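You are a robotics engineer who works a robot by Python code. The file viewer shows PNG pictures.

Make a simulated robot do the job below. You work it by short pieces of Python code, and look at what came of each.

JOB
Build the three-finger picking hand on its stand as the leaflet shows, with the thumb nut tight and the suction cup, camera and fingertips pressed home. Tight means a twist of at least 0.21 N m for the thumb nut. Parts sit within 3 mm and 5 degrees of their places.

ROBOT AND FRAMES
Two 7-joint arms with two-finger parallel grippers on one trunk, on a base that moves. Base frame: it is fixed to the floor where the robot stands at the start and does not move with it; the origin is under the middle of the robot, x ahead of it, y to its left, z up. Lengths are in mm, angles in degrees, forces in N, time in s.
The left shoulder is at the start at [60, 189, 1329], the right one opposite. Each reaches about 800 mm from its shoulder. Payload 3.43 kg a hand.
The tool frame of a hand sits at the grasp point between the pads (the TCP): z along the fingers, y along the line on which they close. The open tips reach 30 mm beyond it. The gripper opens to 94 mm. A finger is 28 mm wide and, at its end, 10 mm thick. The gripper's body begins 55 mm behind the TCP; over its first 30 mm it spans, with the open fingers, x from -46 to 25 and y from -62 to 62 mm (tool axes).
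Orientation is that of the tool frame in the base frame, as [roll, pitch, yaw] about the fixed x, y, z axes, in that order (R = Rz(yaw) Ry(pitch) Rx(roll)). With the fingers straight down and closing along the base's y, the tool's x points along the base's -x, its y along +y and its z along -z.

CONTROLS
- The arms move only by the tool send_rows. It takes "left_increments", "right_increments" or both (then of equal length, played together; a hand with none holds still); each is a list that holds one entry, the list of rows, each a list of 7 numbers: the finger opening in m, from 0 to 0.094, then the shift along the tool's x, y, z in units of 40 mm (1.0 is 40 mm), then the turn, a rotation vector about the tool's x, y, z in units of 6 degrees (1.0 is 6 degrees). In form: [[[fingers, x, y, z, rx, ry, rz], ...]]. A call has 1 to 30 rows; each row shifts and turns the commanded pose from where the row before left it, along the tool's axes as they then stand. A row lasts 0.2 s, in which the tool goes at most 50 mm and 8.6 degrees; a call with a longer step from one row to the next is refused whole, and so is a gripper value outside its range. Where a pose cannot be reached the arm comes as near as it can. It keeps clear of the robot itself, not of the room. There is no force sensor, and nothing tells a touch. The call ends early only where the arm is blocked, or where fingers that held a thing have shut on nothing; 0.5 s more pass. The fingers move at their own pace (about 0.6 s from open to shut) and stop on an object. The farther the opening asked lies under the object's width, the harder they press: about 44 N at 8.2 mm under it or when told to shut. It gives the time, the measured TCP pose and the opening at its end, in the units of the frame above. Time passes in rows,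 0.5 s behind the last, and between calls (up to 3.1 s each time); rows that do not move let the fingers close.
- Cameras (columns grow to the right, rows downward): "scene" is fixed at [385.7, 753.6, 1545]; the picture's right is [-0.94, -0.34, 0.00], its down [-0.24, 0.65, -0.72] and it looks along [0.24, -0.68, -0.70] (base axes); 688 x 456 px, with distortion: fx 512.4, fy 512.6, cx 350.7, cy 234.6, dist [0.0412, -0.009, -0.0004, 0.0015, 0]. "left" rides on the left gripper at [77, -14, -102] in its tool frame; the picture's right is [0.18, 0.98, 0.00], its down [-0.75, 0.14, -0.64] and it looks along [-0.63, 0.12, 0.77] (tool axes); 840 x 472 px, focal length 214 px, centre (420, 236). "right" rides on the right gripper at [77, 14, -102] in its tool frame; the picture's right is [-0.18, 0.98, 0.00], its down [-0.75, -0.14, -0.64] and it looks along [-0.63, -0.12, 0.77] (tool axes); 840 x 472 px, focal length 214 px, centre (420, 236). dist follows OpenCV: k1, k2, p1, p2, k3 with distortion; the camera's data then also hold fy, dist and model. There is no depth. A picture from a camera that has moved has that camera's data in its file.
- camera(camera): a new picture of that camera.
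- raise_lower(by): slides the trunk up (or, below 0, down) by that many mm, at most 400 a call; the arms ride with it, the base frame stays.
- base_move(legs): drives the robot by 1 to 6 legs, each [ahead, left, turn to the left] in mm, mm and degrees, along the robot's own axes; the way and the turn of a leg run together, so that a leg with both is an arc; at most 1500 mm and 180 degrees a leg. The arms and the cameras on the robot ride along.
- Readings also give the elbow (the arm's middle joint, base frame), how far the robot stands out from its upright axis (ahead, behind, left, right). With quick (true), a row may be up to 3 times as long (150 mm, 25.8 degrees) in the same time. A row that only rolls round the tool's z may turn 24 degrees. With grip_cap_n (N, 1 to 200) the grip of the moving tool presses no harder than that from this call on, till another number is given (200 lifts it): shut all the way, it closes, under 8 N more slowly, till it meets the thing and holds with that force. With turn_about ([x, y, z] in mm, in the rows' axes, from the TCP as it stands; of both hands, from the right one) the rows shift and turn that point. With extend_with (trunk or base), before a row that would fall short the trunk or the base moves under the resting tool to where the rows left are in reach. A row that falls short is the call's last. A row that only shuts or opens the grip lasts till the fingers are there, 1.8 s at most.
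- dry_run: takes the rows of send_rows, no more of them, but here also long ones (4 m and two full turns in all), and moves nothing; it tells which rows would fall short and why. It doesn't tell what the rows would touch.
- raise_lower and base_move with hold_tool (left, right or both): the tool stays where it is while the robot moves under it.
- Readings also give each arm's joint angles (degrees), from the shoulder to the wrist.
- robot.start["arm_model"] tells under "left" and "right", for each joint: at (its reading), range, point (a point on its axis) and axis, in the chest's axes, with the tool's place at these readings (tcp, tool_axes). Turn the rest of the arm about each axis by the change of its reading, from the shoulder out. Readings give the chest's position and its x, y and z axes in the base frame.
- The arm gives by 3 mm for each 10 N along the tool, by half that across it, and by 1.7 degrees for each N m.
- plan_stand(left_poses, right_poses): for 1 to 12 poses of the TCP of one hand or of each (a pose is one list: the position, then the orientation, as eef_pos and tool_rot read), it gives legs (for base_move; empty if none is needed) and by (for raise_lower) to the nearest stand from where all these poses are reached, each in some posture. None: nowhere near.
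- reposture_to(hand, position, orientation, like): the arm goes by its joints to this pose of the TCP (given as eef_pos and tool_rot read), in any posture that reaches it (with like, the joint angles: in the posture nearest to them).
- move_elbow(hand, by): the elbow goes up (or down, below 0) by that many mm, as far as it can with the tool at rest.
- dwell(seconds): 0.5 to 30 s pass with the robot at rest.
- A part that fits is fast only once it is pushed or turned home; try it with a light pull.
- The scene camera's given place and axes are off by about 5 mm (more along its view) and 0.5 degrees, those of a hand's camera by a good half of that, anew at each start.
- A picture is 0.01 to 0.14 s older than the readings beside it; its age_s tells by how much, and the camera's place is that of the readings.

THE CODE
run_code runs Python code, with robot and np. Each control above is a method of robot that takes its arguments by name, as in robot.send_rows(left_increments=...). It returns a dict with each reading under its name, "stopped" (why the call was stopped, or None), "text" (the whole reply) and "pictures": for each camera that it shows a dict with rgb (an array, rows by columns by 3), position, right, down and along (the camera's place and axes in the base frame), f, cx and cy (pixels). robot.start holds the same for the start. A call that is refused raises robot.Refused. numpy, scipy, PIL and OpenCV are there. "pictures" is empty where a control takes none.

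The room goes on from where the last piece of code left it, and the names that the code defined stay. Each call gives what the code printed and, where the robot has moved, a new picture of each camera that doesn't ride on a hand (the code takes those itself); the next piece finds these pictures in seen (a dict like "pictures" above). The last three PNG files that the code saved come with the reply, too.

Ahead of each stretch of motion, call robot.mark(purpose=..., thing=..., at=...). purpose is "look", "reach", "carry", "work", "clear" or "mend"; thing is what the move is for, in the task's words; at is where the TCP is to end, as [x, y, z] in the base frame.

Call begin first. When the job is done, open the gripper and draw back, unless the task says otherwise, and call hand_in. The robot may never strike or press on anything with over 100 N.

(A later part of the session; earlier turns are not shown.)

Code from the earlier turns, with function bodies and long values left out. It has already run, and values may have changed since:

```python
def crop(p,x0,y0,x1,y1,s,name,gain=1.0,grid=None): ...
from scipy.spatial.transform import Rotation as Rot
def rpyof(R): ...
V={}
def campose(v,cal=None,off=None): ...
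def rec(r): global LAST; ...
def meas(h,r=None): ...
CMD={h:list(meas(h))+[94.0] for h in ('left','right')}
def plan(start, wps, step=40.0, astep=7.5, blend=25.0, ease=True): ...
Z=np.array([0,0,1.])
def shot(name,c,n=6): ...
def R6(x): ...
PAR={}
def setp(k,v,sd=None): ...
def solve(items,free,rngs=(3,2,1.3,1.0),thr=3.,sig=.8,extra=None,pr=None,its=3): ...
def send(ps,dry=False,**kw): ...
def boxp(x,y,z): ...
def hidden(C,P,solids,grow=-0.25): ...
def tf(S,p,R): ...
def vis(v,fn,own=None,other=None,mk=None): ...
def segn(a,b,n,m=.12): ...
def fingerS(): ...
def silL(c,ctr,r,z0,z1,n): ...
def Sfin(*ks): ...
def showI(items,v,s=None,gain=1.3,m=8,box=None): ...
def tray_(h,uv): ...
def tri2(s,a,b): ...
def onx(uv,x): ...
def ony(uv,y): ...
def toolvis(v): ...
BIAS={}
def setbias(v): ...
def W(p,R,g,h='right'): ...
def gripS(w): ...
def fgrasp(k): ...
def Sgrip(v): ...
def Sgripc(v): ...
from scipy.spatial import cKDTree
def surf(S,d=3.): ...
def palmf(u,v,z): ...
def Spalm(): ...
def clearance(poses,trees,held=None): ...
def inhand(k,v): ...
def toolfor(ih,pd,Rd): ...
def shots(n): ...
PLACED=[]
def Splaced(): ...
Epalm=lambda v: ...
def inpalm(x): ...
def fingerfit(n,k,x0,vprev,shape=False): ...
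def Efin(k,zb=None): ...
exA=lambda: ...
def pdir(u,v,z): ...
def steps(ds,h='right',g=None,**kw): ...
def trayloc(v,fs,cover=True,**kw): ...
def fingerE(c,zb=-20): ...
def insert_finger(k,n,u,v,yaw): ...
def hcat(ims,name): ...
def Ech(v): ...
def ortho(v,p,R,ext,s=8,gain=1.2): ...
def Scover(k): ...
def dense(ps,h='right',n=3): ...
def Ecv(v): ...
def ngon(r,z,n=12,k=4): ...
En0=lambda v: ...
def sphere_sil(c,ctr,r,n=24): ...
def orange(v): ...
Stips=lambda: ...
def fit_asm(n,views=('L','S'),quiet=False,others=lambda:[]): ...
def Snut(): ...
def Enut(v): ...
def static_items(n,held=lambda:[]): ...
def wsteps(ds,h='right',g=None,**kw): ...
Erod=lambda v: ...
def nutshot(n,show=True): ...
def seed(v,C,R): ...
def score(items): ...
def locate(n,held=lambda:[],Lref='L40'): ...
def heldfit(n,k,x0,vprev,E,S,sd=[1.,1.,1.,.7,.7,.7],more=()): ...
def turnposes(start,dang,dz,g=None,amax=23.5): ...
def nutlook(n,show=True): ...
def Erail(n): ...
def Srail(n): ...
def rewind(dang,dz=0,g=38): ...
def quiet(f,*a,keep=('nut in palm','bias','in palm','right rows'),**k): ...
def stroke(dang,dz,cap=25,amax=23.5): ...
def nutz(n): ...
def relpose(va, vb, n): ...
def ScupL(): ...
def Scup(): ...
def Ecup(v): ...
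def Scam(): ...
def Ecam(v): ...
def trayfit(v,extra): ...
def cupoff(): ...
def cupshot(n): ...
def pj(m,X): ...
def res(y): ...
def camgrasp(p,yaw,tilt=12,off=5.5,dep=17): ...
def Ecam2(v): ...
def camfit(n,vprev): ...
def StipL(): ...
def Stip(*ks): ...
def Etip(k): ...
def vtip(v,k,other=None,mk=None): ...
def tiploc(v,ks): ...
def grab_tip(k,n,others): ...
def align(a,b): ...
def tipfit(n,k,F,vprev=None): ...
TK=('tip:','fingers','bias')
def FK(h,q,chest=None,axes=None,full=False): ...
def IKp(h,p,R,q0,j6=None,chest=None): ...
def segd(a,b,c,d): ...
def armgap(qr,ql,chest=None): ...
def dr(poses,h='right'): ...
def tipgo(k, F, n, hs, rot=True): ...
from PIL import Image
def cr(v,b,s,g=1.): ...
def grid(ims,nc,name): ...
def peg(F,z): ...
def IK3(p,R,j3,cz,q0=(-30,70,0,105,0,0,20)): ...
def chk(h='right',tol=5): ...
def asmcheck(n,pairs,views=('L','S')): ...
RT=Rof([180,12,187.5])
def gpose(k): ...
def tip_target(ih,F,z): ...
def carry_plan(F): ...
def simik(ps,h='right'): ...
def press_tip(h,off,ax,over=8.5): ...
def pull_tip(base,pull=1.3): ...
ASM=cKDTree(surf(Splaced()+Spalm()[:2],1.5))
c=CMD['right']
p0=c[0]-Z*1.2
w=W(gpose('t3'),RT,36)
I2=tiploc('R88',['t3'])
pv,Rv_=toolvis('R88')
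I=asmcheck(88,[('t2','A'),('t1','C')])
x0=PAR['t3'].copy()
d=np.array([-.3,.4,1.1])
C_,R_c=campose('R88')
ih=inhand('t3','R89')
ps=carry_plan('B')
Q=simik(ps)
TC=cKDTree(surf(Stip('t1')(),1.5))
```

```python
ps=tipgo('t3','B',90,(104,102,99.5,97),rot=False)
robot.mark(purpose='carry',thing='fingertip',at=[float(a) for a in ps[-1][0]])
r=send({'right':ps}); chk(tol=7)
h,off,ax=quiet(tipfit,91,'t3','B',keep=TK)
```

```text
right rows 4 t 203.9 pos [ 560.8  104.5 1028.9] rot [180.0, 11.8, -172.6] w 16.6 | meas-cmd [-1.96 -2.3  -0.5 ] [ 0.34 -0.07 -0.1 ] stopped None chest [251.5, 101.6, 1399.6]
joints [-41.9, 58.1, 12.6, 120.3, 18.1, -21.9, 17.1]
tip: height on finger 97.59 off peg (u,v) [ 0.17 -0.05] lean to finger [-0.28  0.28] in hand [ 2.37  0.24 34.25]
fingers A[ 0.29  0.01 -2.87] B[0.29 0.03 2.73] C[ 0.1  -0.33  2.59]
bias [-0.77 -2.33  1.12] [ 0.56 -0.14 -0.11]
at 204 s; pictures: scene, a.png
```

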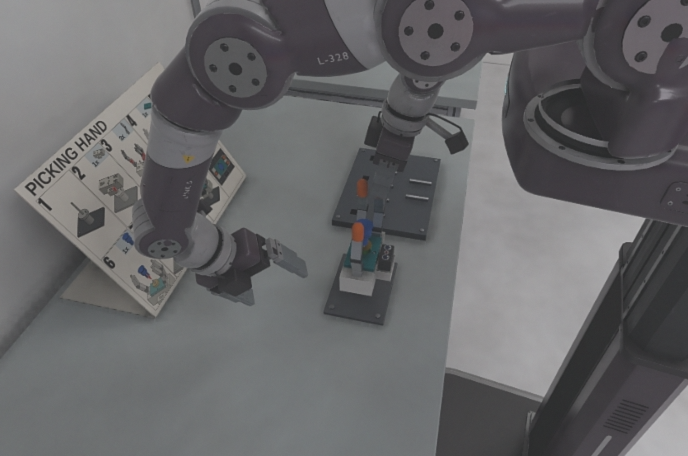

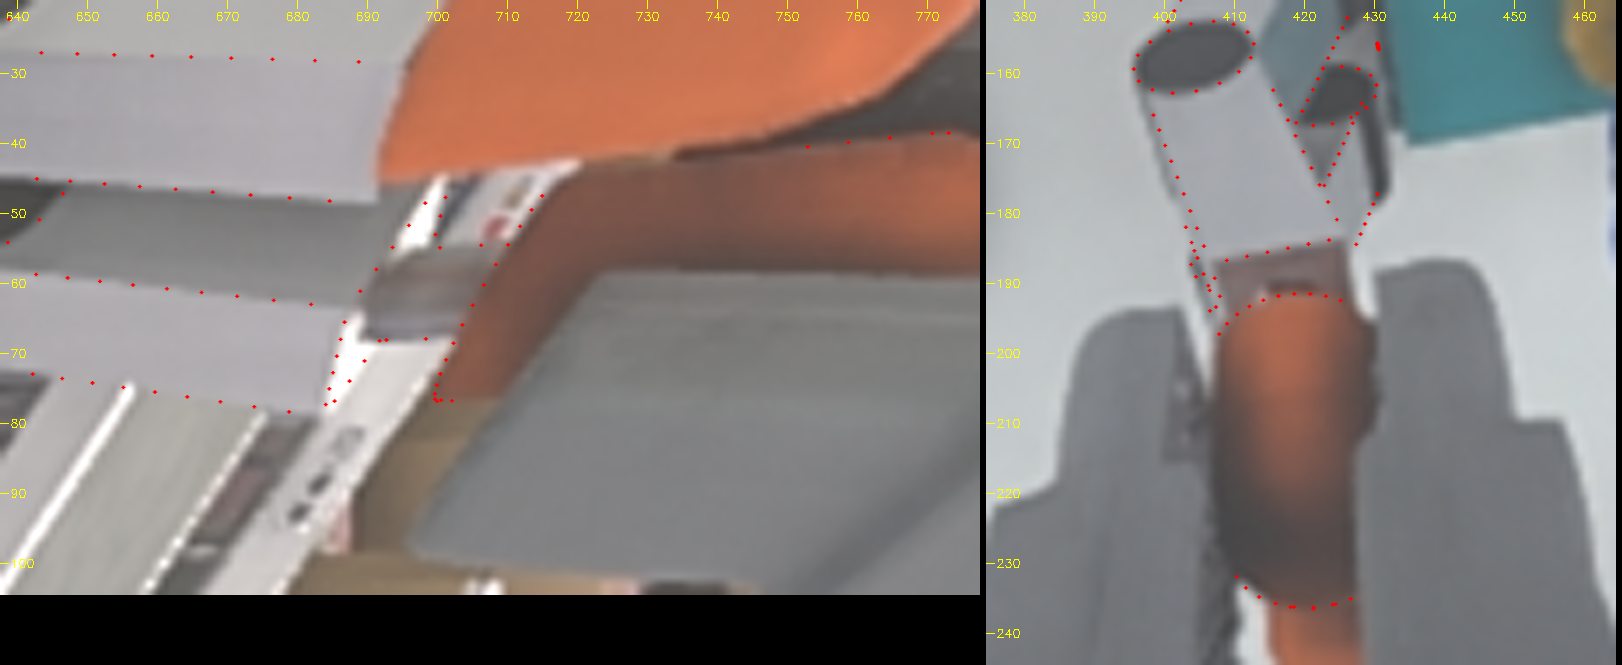

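```python
press_tip(h,off,ax)
h,off,ax=quiet(tipfit,92,'t3','B',keep=TK)
```

```text
right rows 7 t 205.3 pos [ 561.8  105.8 1019.7] rot [179.9, 12.1, -172.6] w 16.6 | meas-cmd [-1.82 -0.97  6.99] [ 0.48 -0.36 -0.08] stopped None chest [248.8, 102.0, 1398.9]
[-41.8, 59.7, 12.9, 118.6, 18.0, -22.3, 17.1]
tip: height on finger 89.4 off peg (u,v) [-0.37 -0.03] lean to finger [-0.39  0.94] in hand [ 2.34  0.19 34.28]
fingers A[ 0.33 -0.05 -2.86] B[0.18 0.35 3.01] C[ 0.2  -0.11  2.74]
bias [-1.29 -2.29  9.54] [ 0.53 -0.37 -0.17]
at 205 s; pictures: scene, a.png
```

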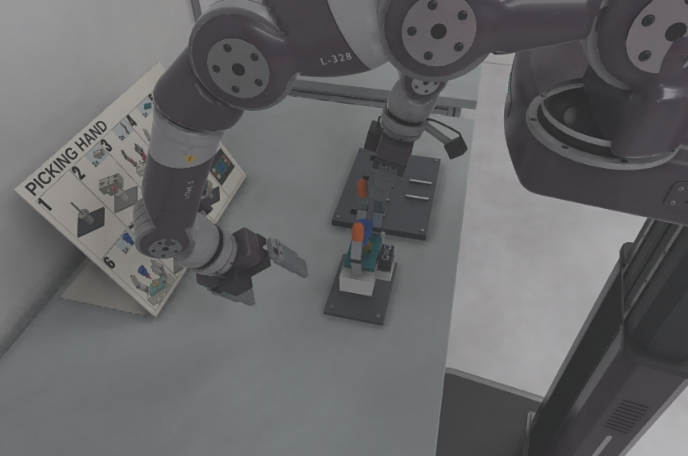

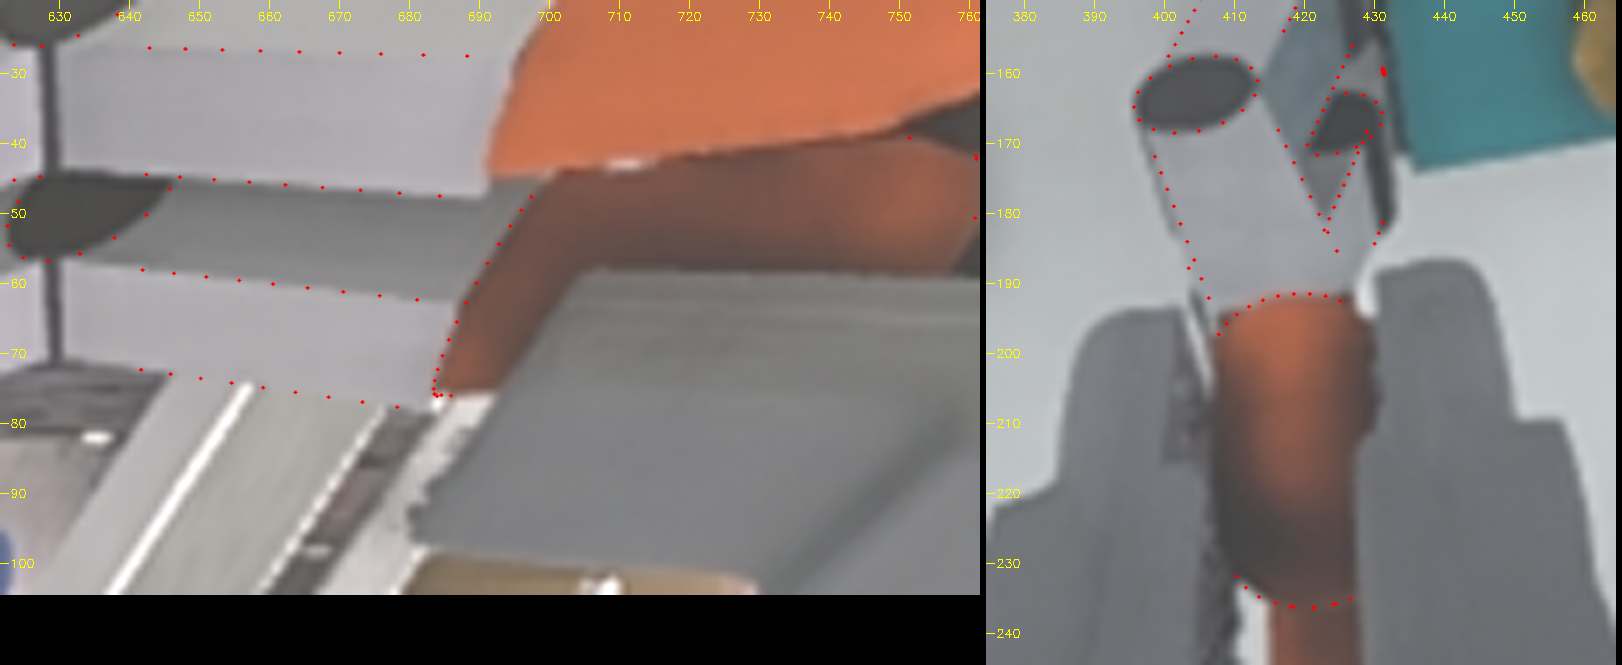

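```python
pull_tip(.85,1.5)
h,off,ax=quiet(tipfit,93,'t3','B',keep=TK)
```

```text
right rows 4 t 206.2 pos [ 561.6  105.8 1020.1] rot [180.0, 11.8, -172.6] w 16.6 | meas-cmd [-0.97 -0.84 -2.8 ] [ 0.34 -0.07 -0.1 ] stopped None chest [252.5, 101.8, 1397.5]
tip: height on finger 89.51 off peg (u,v) [-0.33 -0.26] lean to finger [-0.52  0.66] in hand [ 2.37  0.2  34.19]
fingers A[ 0.26 -0.01 -2.82] B[0.31 0.24 3.07] C[ 0.11 -0.14  2.74]
bias [-0.28 -2.01 -0.46] [ 0.47 -0.12 -0.2 ]
at 206 s; pictures: scene, a.png
```

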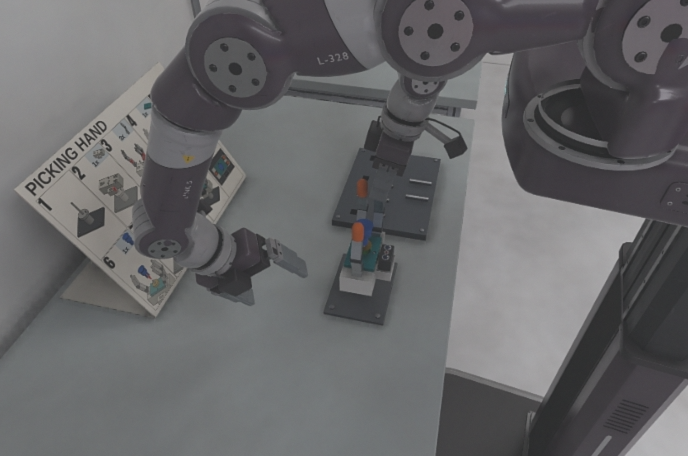

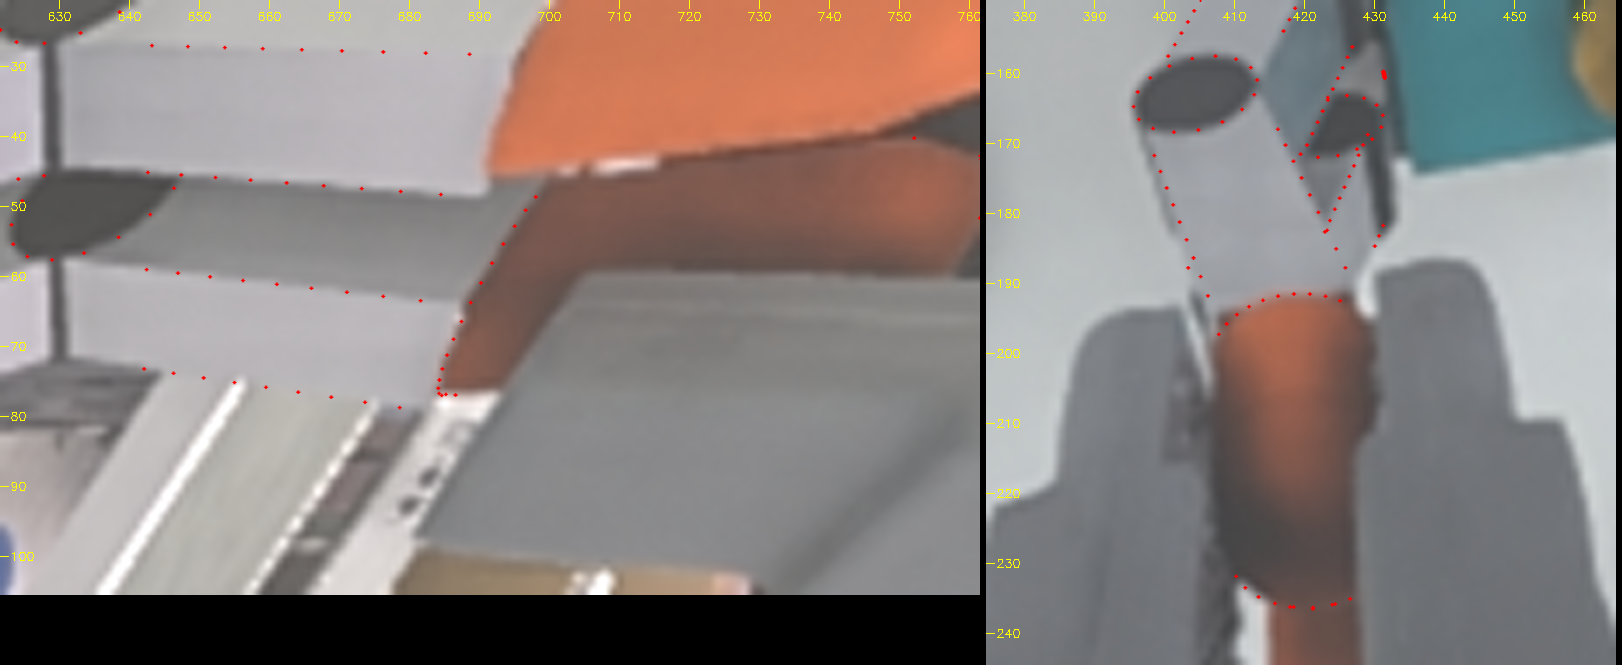

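```python
PLACED.append(Stip('t3')); ASM=cKDTree(surf(Splaced()+Spalm()[:2],1.5))
c=CMD['right']; p0=c[0]-Z*1.3
ps=[(p0,c[1],34),(p0,c[1],34),(p0+[-1,0,12],c[1],34),(p0+[-5,0,36],c[1],34),(p0+[-9,-5,60],c[1],34)]
ps+=[(p0+np.array(d,float),c[1],g) for d,g in (([-11,-32,80],34),([-11,-68,90],60),([-11,-96,94],94),([-11,-108,95],94))]
clearance(dense(ps),{'asm':ASM}); Q=simik(ps); print(np.round(Q[:,[2,4,5,6]].T)); assert abs(Q[:,4]).max()<100
robot.mark(purpose='clear',thing='fingertip',at=[float(a) for a in ps[-1][0]])
r=send({'right':ps}); chk()
shots(94); seed('L94',*campose('L93')); I=asmcheck(94,[('t2','A'),('t1','C'),('t3','B')])
hcat([showI(I,'L94',4,1.1,box=(410,0,800,230))],'a.png')
hcat([crop(V['S94'],300,140,450,330,5,None,1.5),crop(V['R94'],420,0,740,240,3,None,1.3)],'b.png')
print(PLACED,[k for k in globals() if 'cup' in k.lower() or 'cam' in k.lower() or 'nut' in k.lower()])
```

```text
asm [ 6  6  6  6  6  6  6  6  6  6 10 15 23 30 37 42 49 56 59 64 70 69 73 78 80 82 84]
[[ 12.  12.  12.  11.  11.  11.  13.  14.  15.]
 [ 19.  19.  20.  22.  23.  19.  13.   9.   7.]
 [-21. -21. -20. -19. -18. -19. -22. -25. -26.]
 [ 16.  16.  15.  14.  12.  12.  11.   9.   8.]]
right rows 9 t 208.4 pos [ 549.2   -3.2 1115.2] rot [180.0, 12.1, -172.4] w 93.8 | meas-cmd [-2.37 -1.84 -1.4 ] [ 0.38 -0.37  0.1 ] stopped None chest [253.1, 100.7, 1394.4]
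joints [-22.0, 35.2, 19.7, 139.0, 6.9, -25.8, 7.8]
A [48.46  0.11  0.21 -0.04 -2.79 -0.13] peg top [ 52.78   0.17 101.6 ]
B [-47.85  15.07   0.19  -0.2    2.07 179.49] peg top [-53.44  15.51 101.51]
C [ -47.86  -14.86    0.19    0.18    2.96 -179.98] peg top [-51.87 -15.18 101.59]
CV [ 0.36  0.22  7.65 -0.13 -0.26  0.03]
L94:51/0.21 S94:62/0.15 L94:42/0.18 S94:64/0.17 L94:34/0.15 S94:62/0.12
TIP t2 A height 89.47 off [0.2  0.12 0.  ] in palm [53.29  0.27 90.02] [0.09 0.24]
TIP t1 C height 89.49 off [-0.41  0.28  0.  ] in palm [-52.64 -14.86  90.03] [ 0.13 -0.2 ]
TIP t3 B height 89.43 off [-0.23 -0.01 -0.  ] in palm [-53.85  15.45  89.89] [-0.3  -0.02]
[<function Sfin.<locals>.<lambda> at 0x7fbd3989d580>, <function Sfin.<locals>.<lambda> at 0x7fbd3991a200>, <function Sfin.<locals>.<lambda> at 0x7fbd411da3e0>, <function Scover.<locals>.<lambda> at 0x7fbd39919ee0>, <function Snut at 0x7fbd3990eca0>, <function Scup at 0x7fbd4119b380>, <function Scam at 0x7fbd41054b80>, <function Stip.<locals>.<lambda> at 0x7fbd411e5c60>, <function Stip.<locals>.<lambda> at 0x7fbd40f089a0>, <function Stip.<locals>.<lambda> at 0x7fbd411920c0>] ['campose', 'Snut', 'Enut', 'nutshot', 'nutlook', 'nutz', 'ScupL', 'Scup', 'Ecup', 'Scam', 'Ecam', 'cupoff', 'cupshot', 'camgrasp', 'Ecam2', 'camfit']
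at 208 s; pictures: scene, a.png, b.png
```

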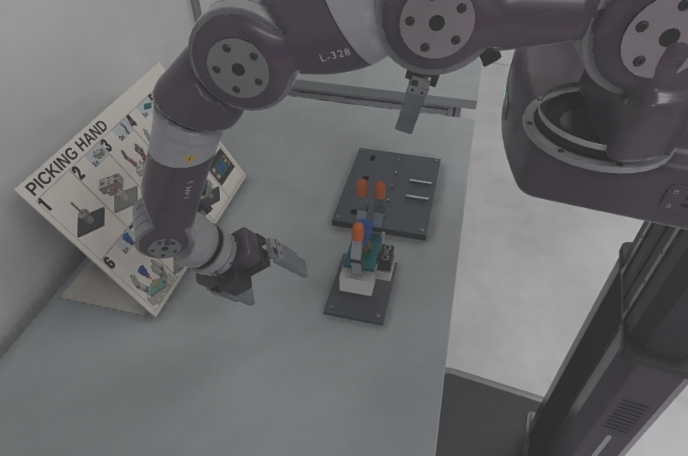

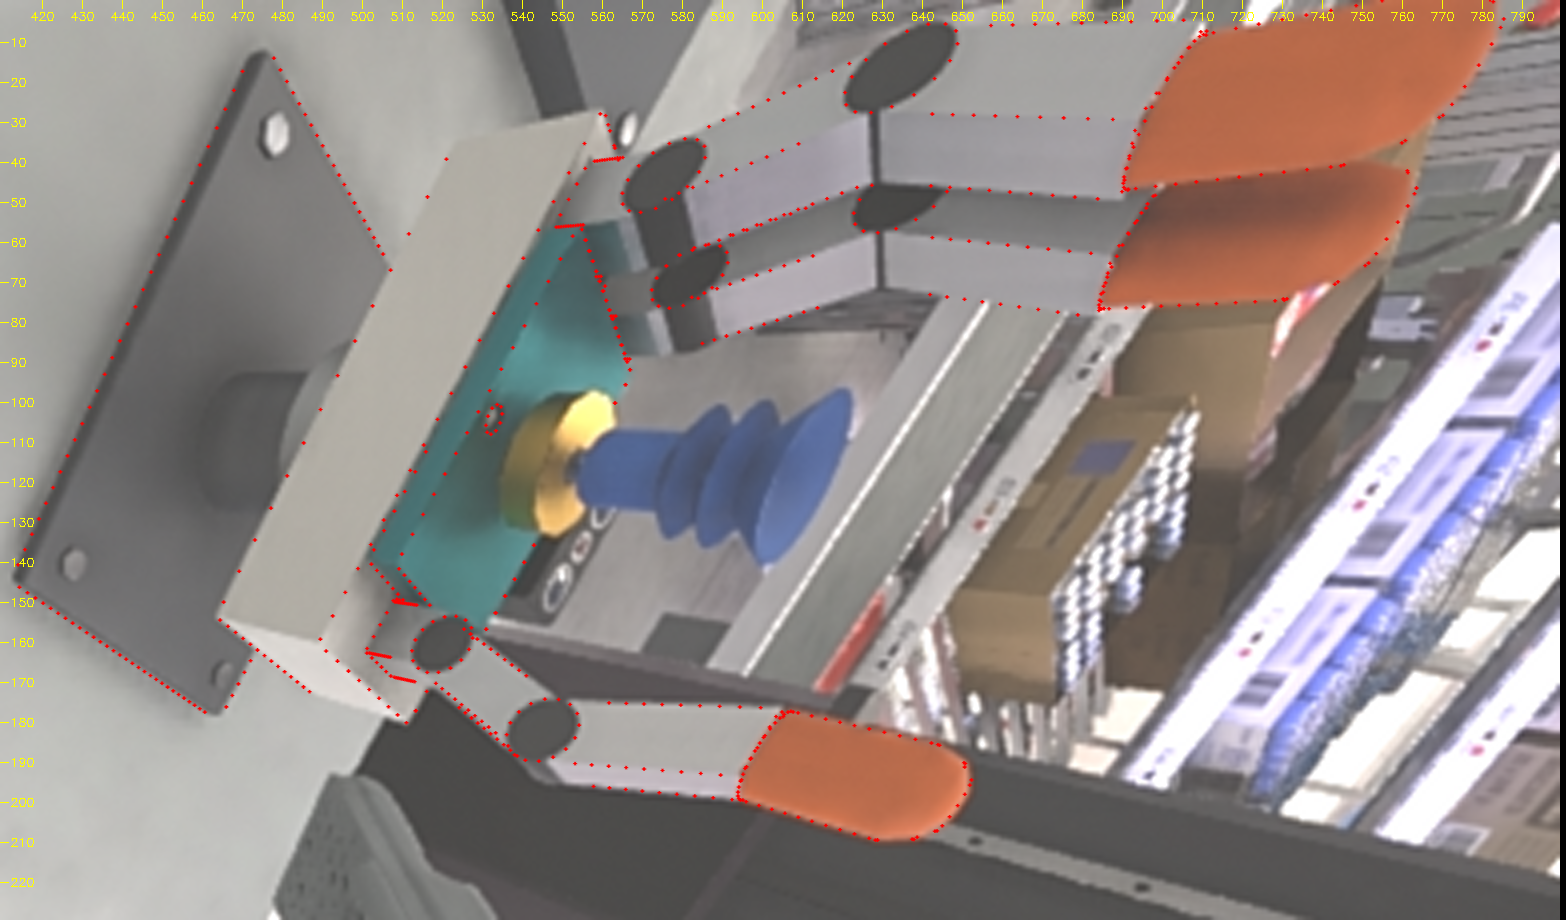

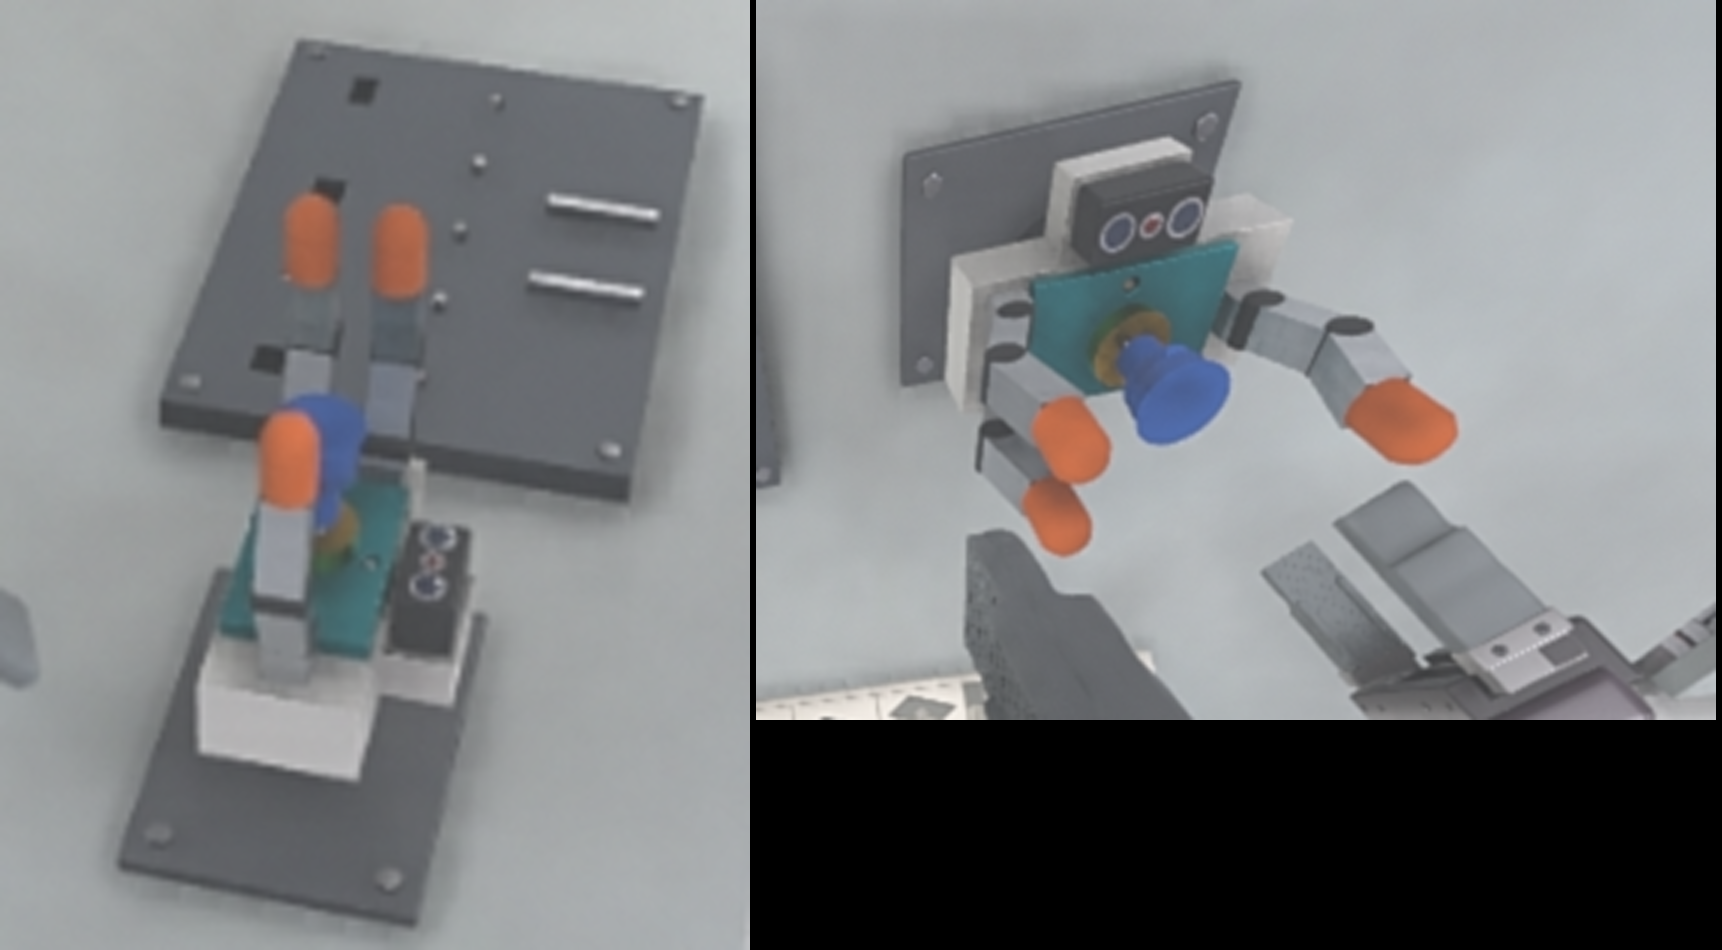

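```python
grid([cr(v,(490,70,640,175),6) for v in ('L51','L64','L73','L94')],2,'a.png')
im=Image.open('leaf.png'); print(im.size); im.thumbnail((1800,1800)); im.save('b.png')
pl,Rl=meas('left'); CMD['left']=[pl,Rl,94]; ql=np.array(LAST['left_joint angles'])
q2=ql.copy(); q2[5]-=22; R2=FK('left',q2)[1]; p2=pl+[-15,85,110]
psl=plan(CMD['left'],[(p2,R2,94)],step=36,astep=6); print(rpyof(R2),dr(psl,'left')); print(np.round(simik(psl,'left')))
clearance(dense(psl,'left'),{'asm':ASM}); print('camera',[np.round(p+R@np.array([77,-14,-102])) for p,R,g in psl])
```

```text
(1500, 1100)
[168.96 -10.69 -55.86] every row is in reach
[[15. 85.  6. 65. 25. 53. 86.]
 [16. 78.  9. 72. 25. 47. 83.]
 [19. 70. 11. 80. 26. 40. 81.]
 [21. 63. 13. 87. 26. 34. 78.]
 [22. 57. 14. 92. 27. 30. 76.]
 [23. 55. 15. 94. 27. 28. 75.]]
asm [ 72  73  75  78  81  85  90  96 102 108 113 119 124 129 134 137 139 142]
camera [array([ 768.,  304., 1054.]), array([ 760.,  317., 1077.]), array([ 750.,  333., 1108.]), array([ 739.,  348., 1138.]), array([ 731.,  360., 1160.]), array([ 727.,  365., 1171.])]
at 208 s; pictures: scene, a.png, b.png
```

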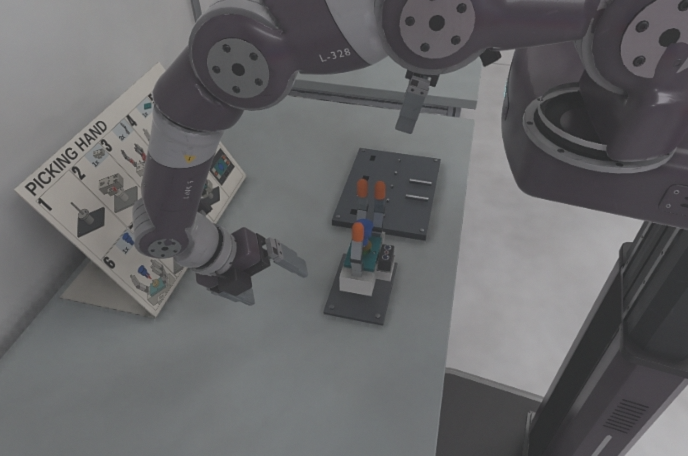

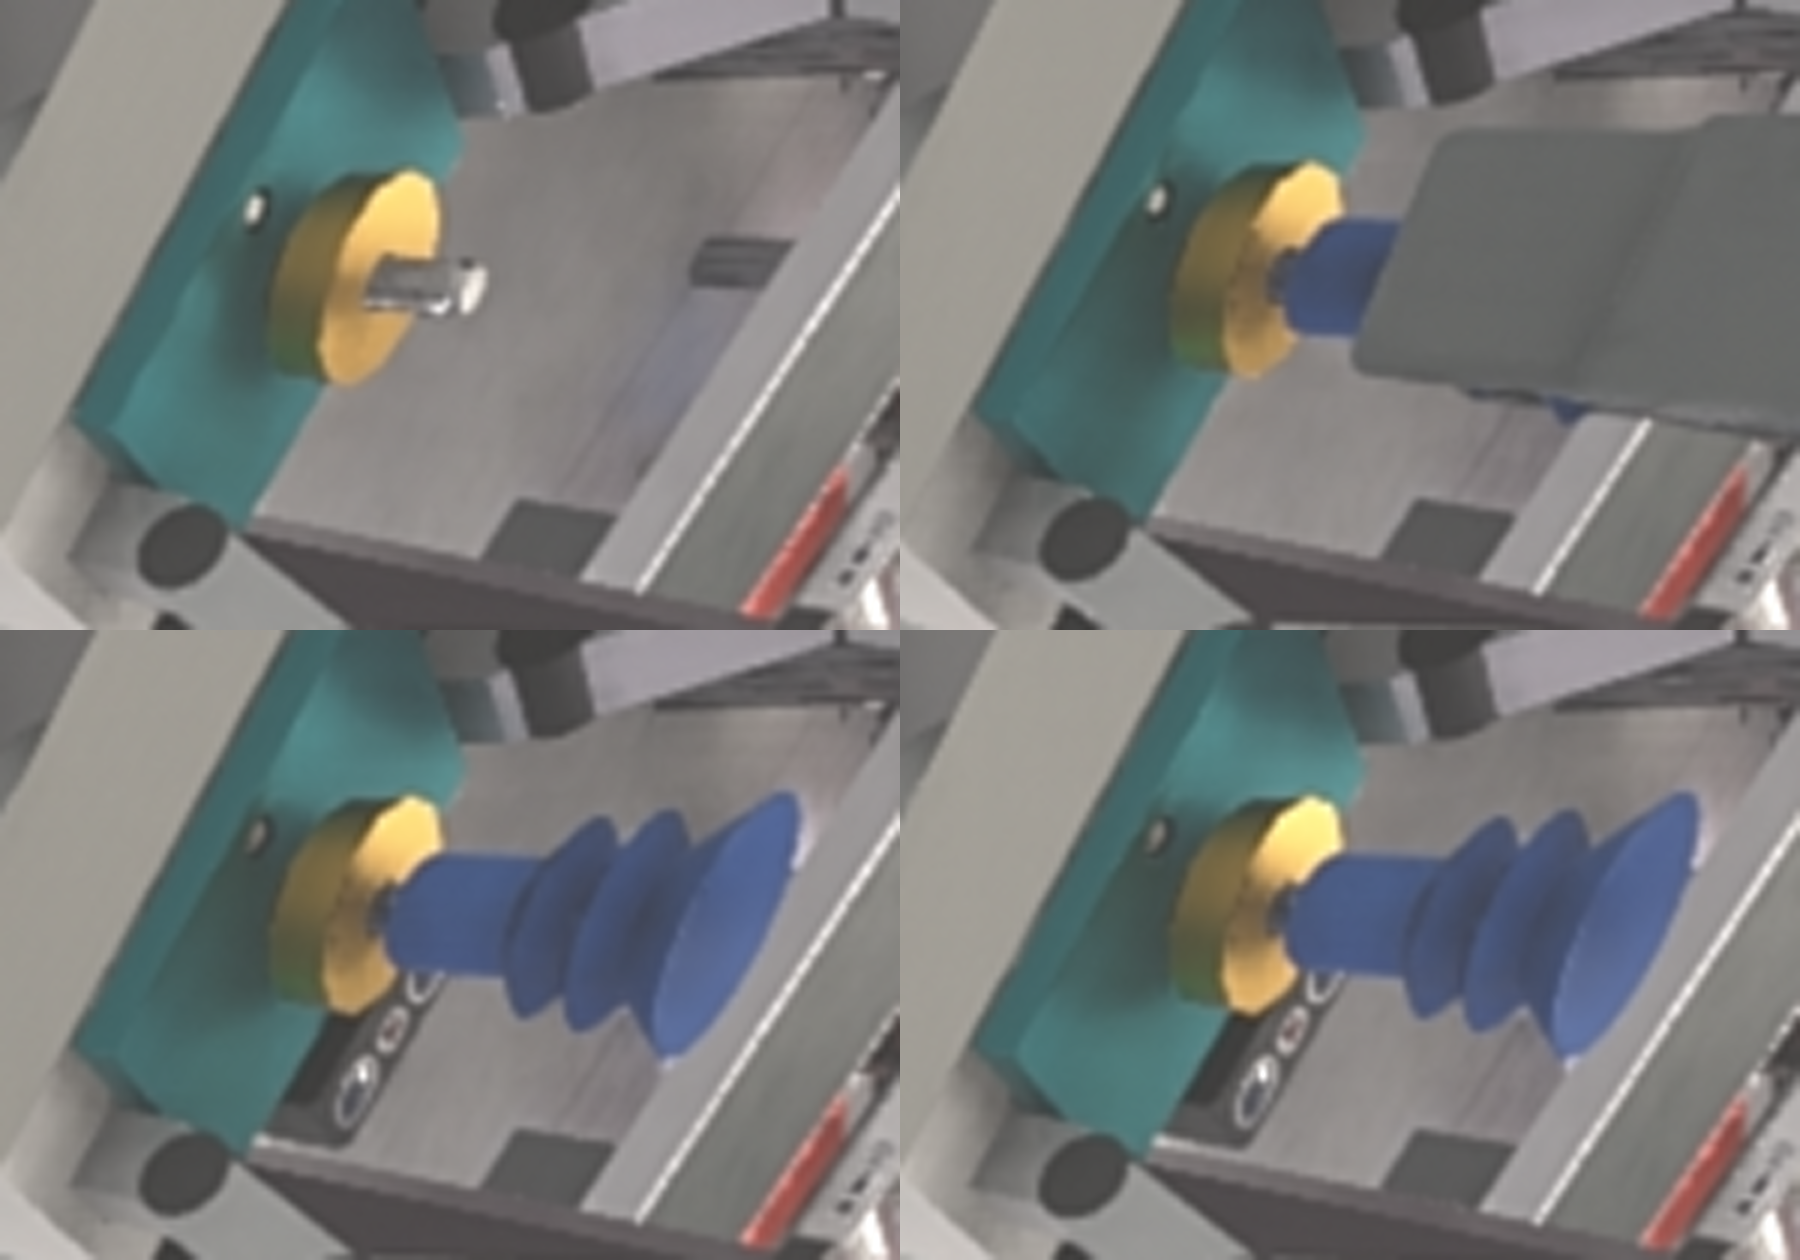

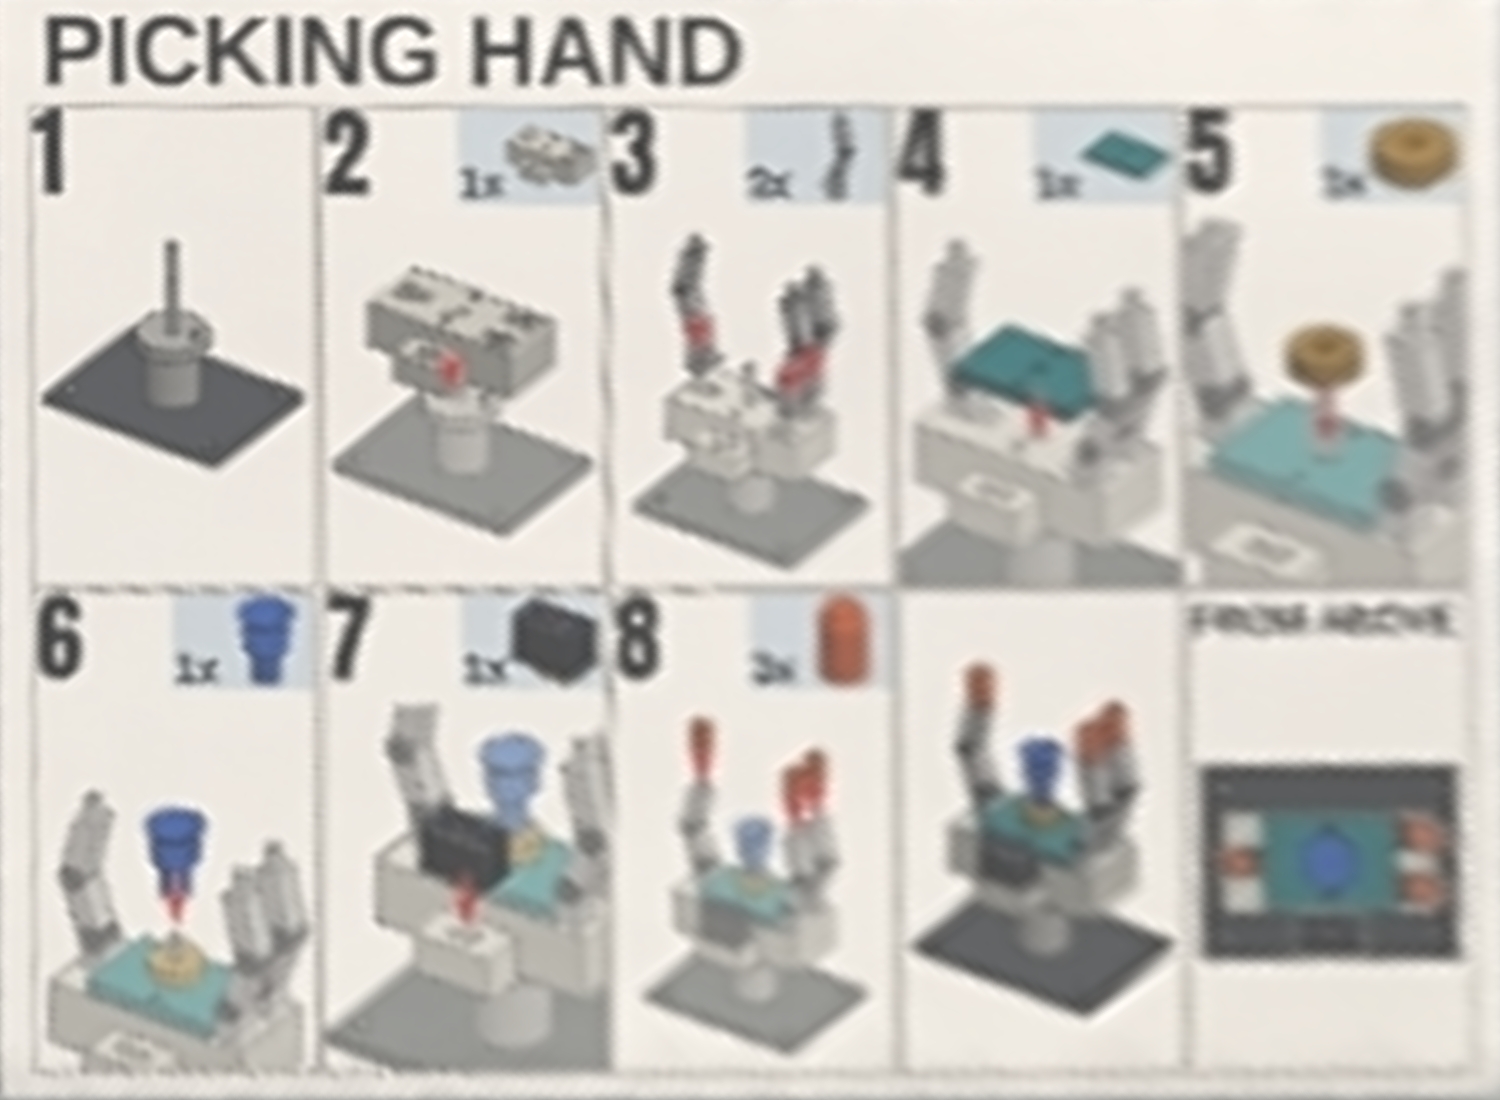

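```python
robot.mark(purpose='clear',thing='picking hand',at=[float(a) for a in p2])
r=send({'left':psl}); chk('left',8)
shots(95); hcat([crop(V['S95'],300,140,450,330,5,None,1.5),crop(V['R95'],420,0,740,240,3,None,1.3)],'a.png')
```

```text
left rows 6 t 210.1 pos [ 667.6  394.6 1059.4] rot [169.0, -10.5, -55.8] w 94.2 | meas-cmd [ 0.3  0.6 -1.2] [0.18 0.07 0.07] stopped None chest [253.6, 101.7, 1398.3]
joints [22.9, 58.3, 9.3, 97.2, 28.3, 26.8, 73.7]
at 210 s; pictures: scene, a.png
```

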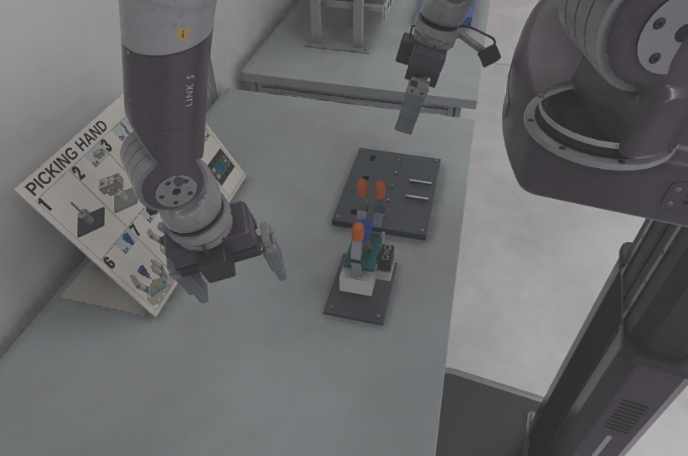

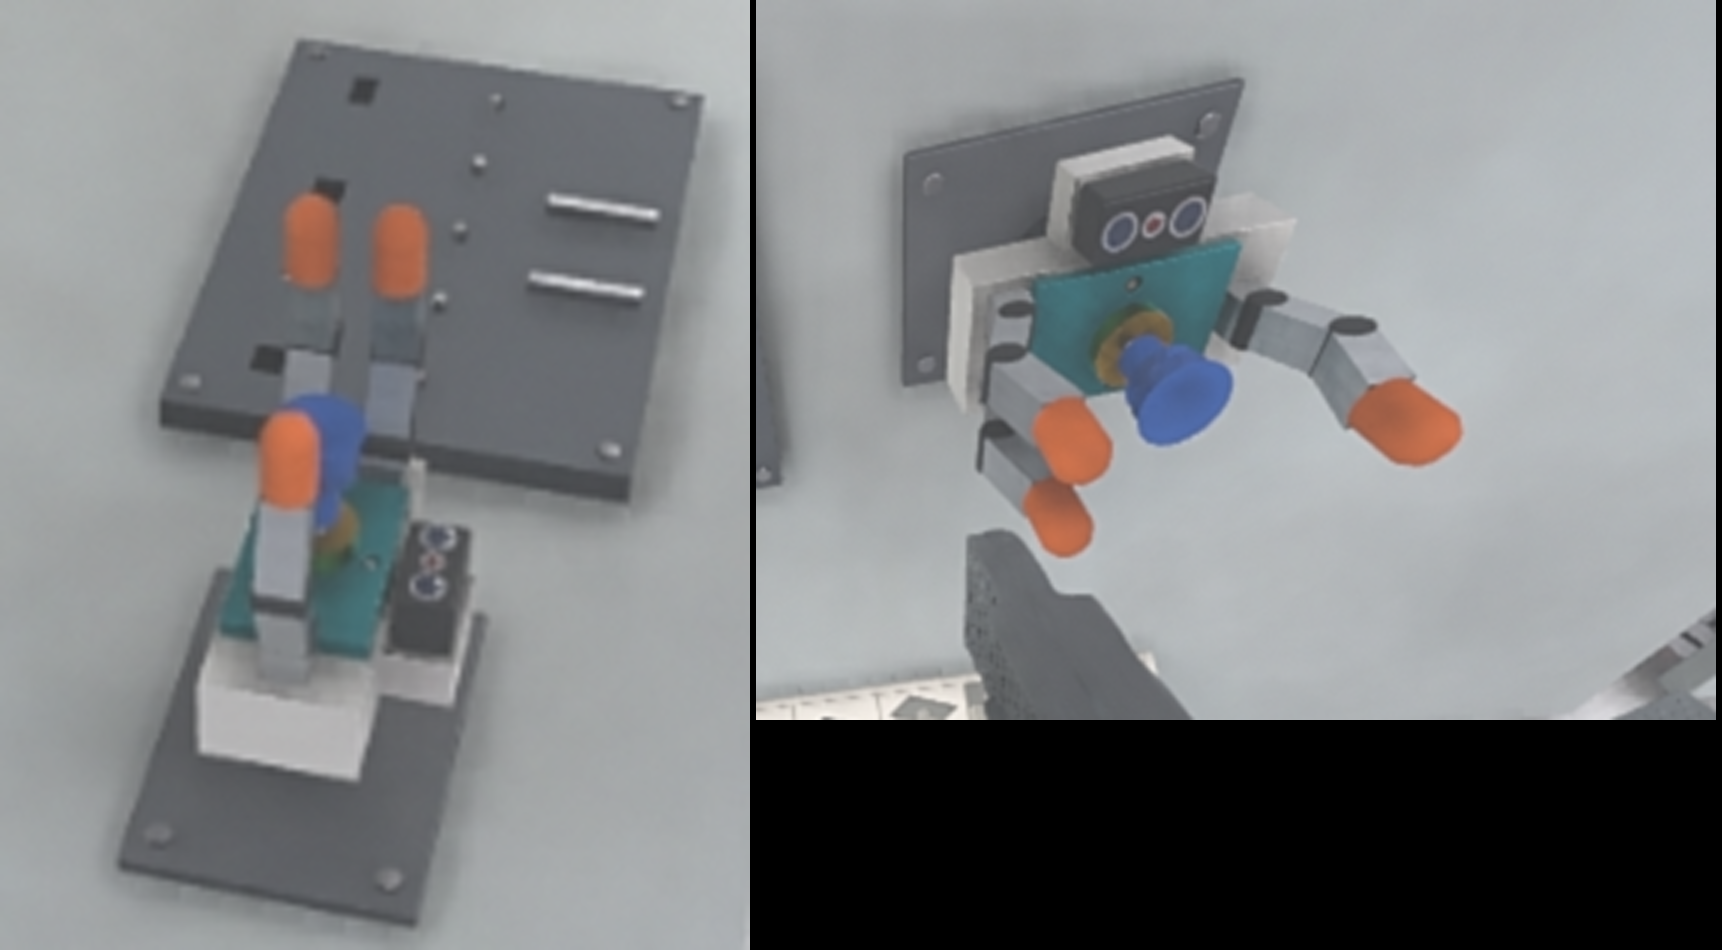

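Request:
hand_in()

```text
Handed in.
```

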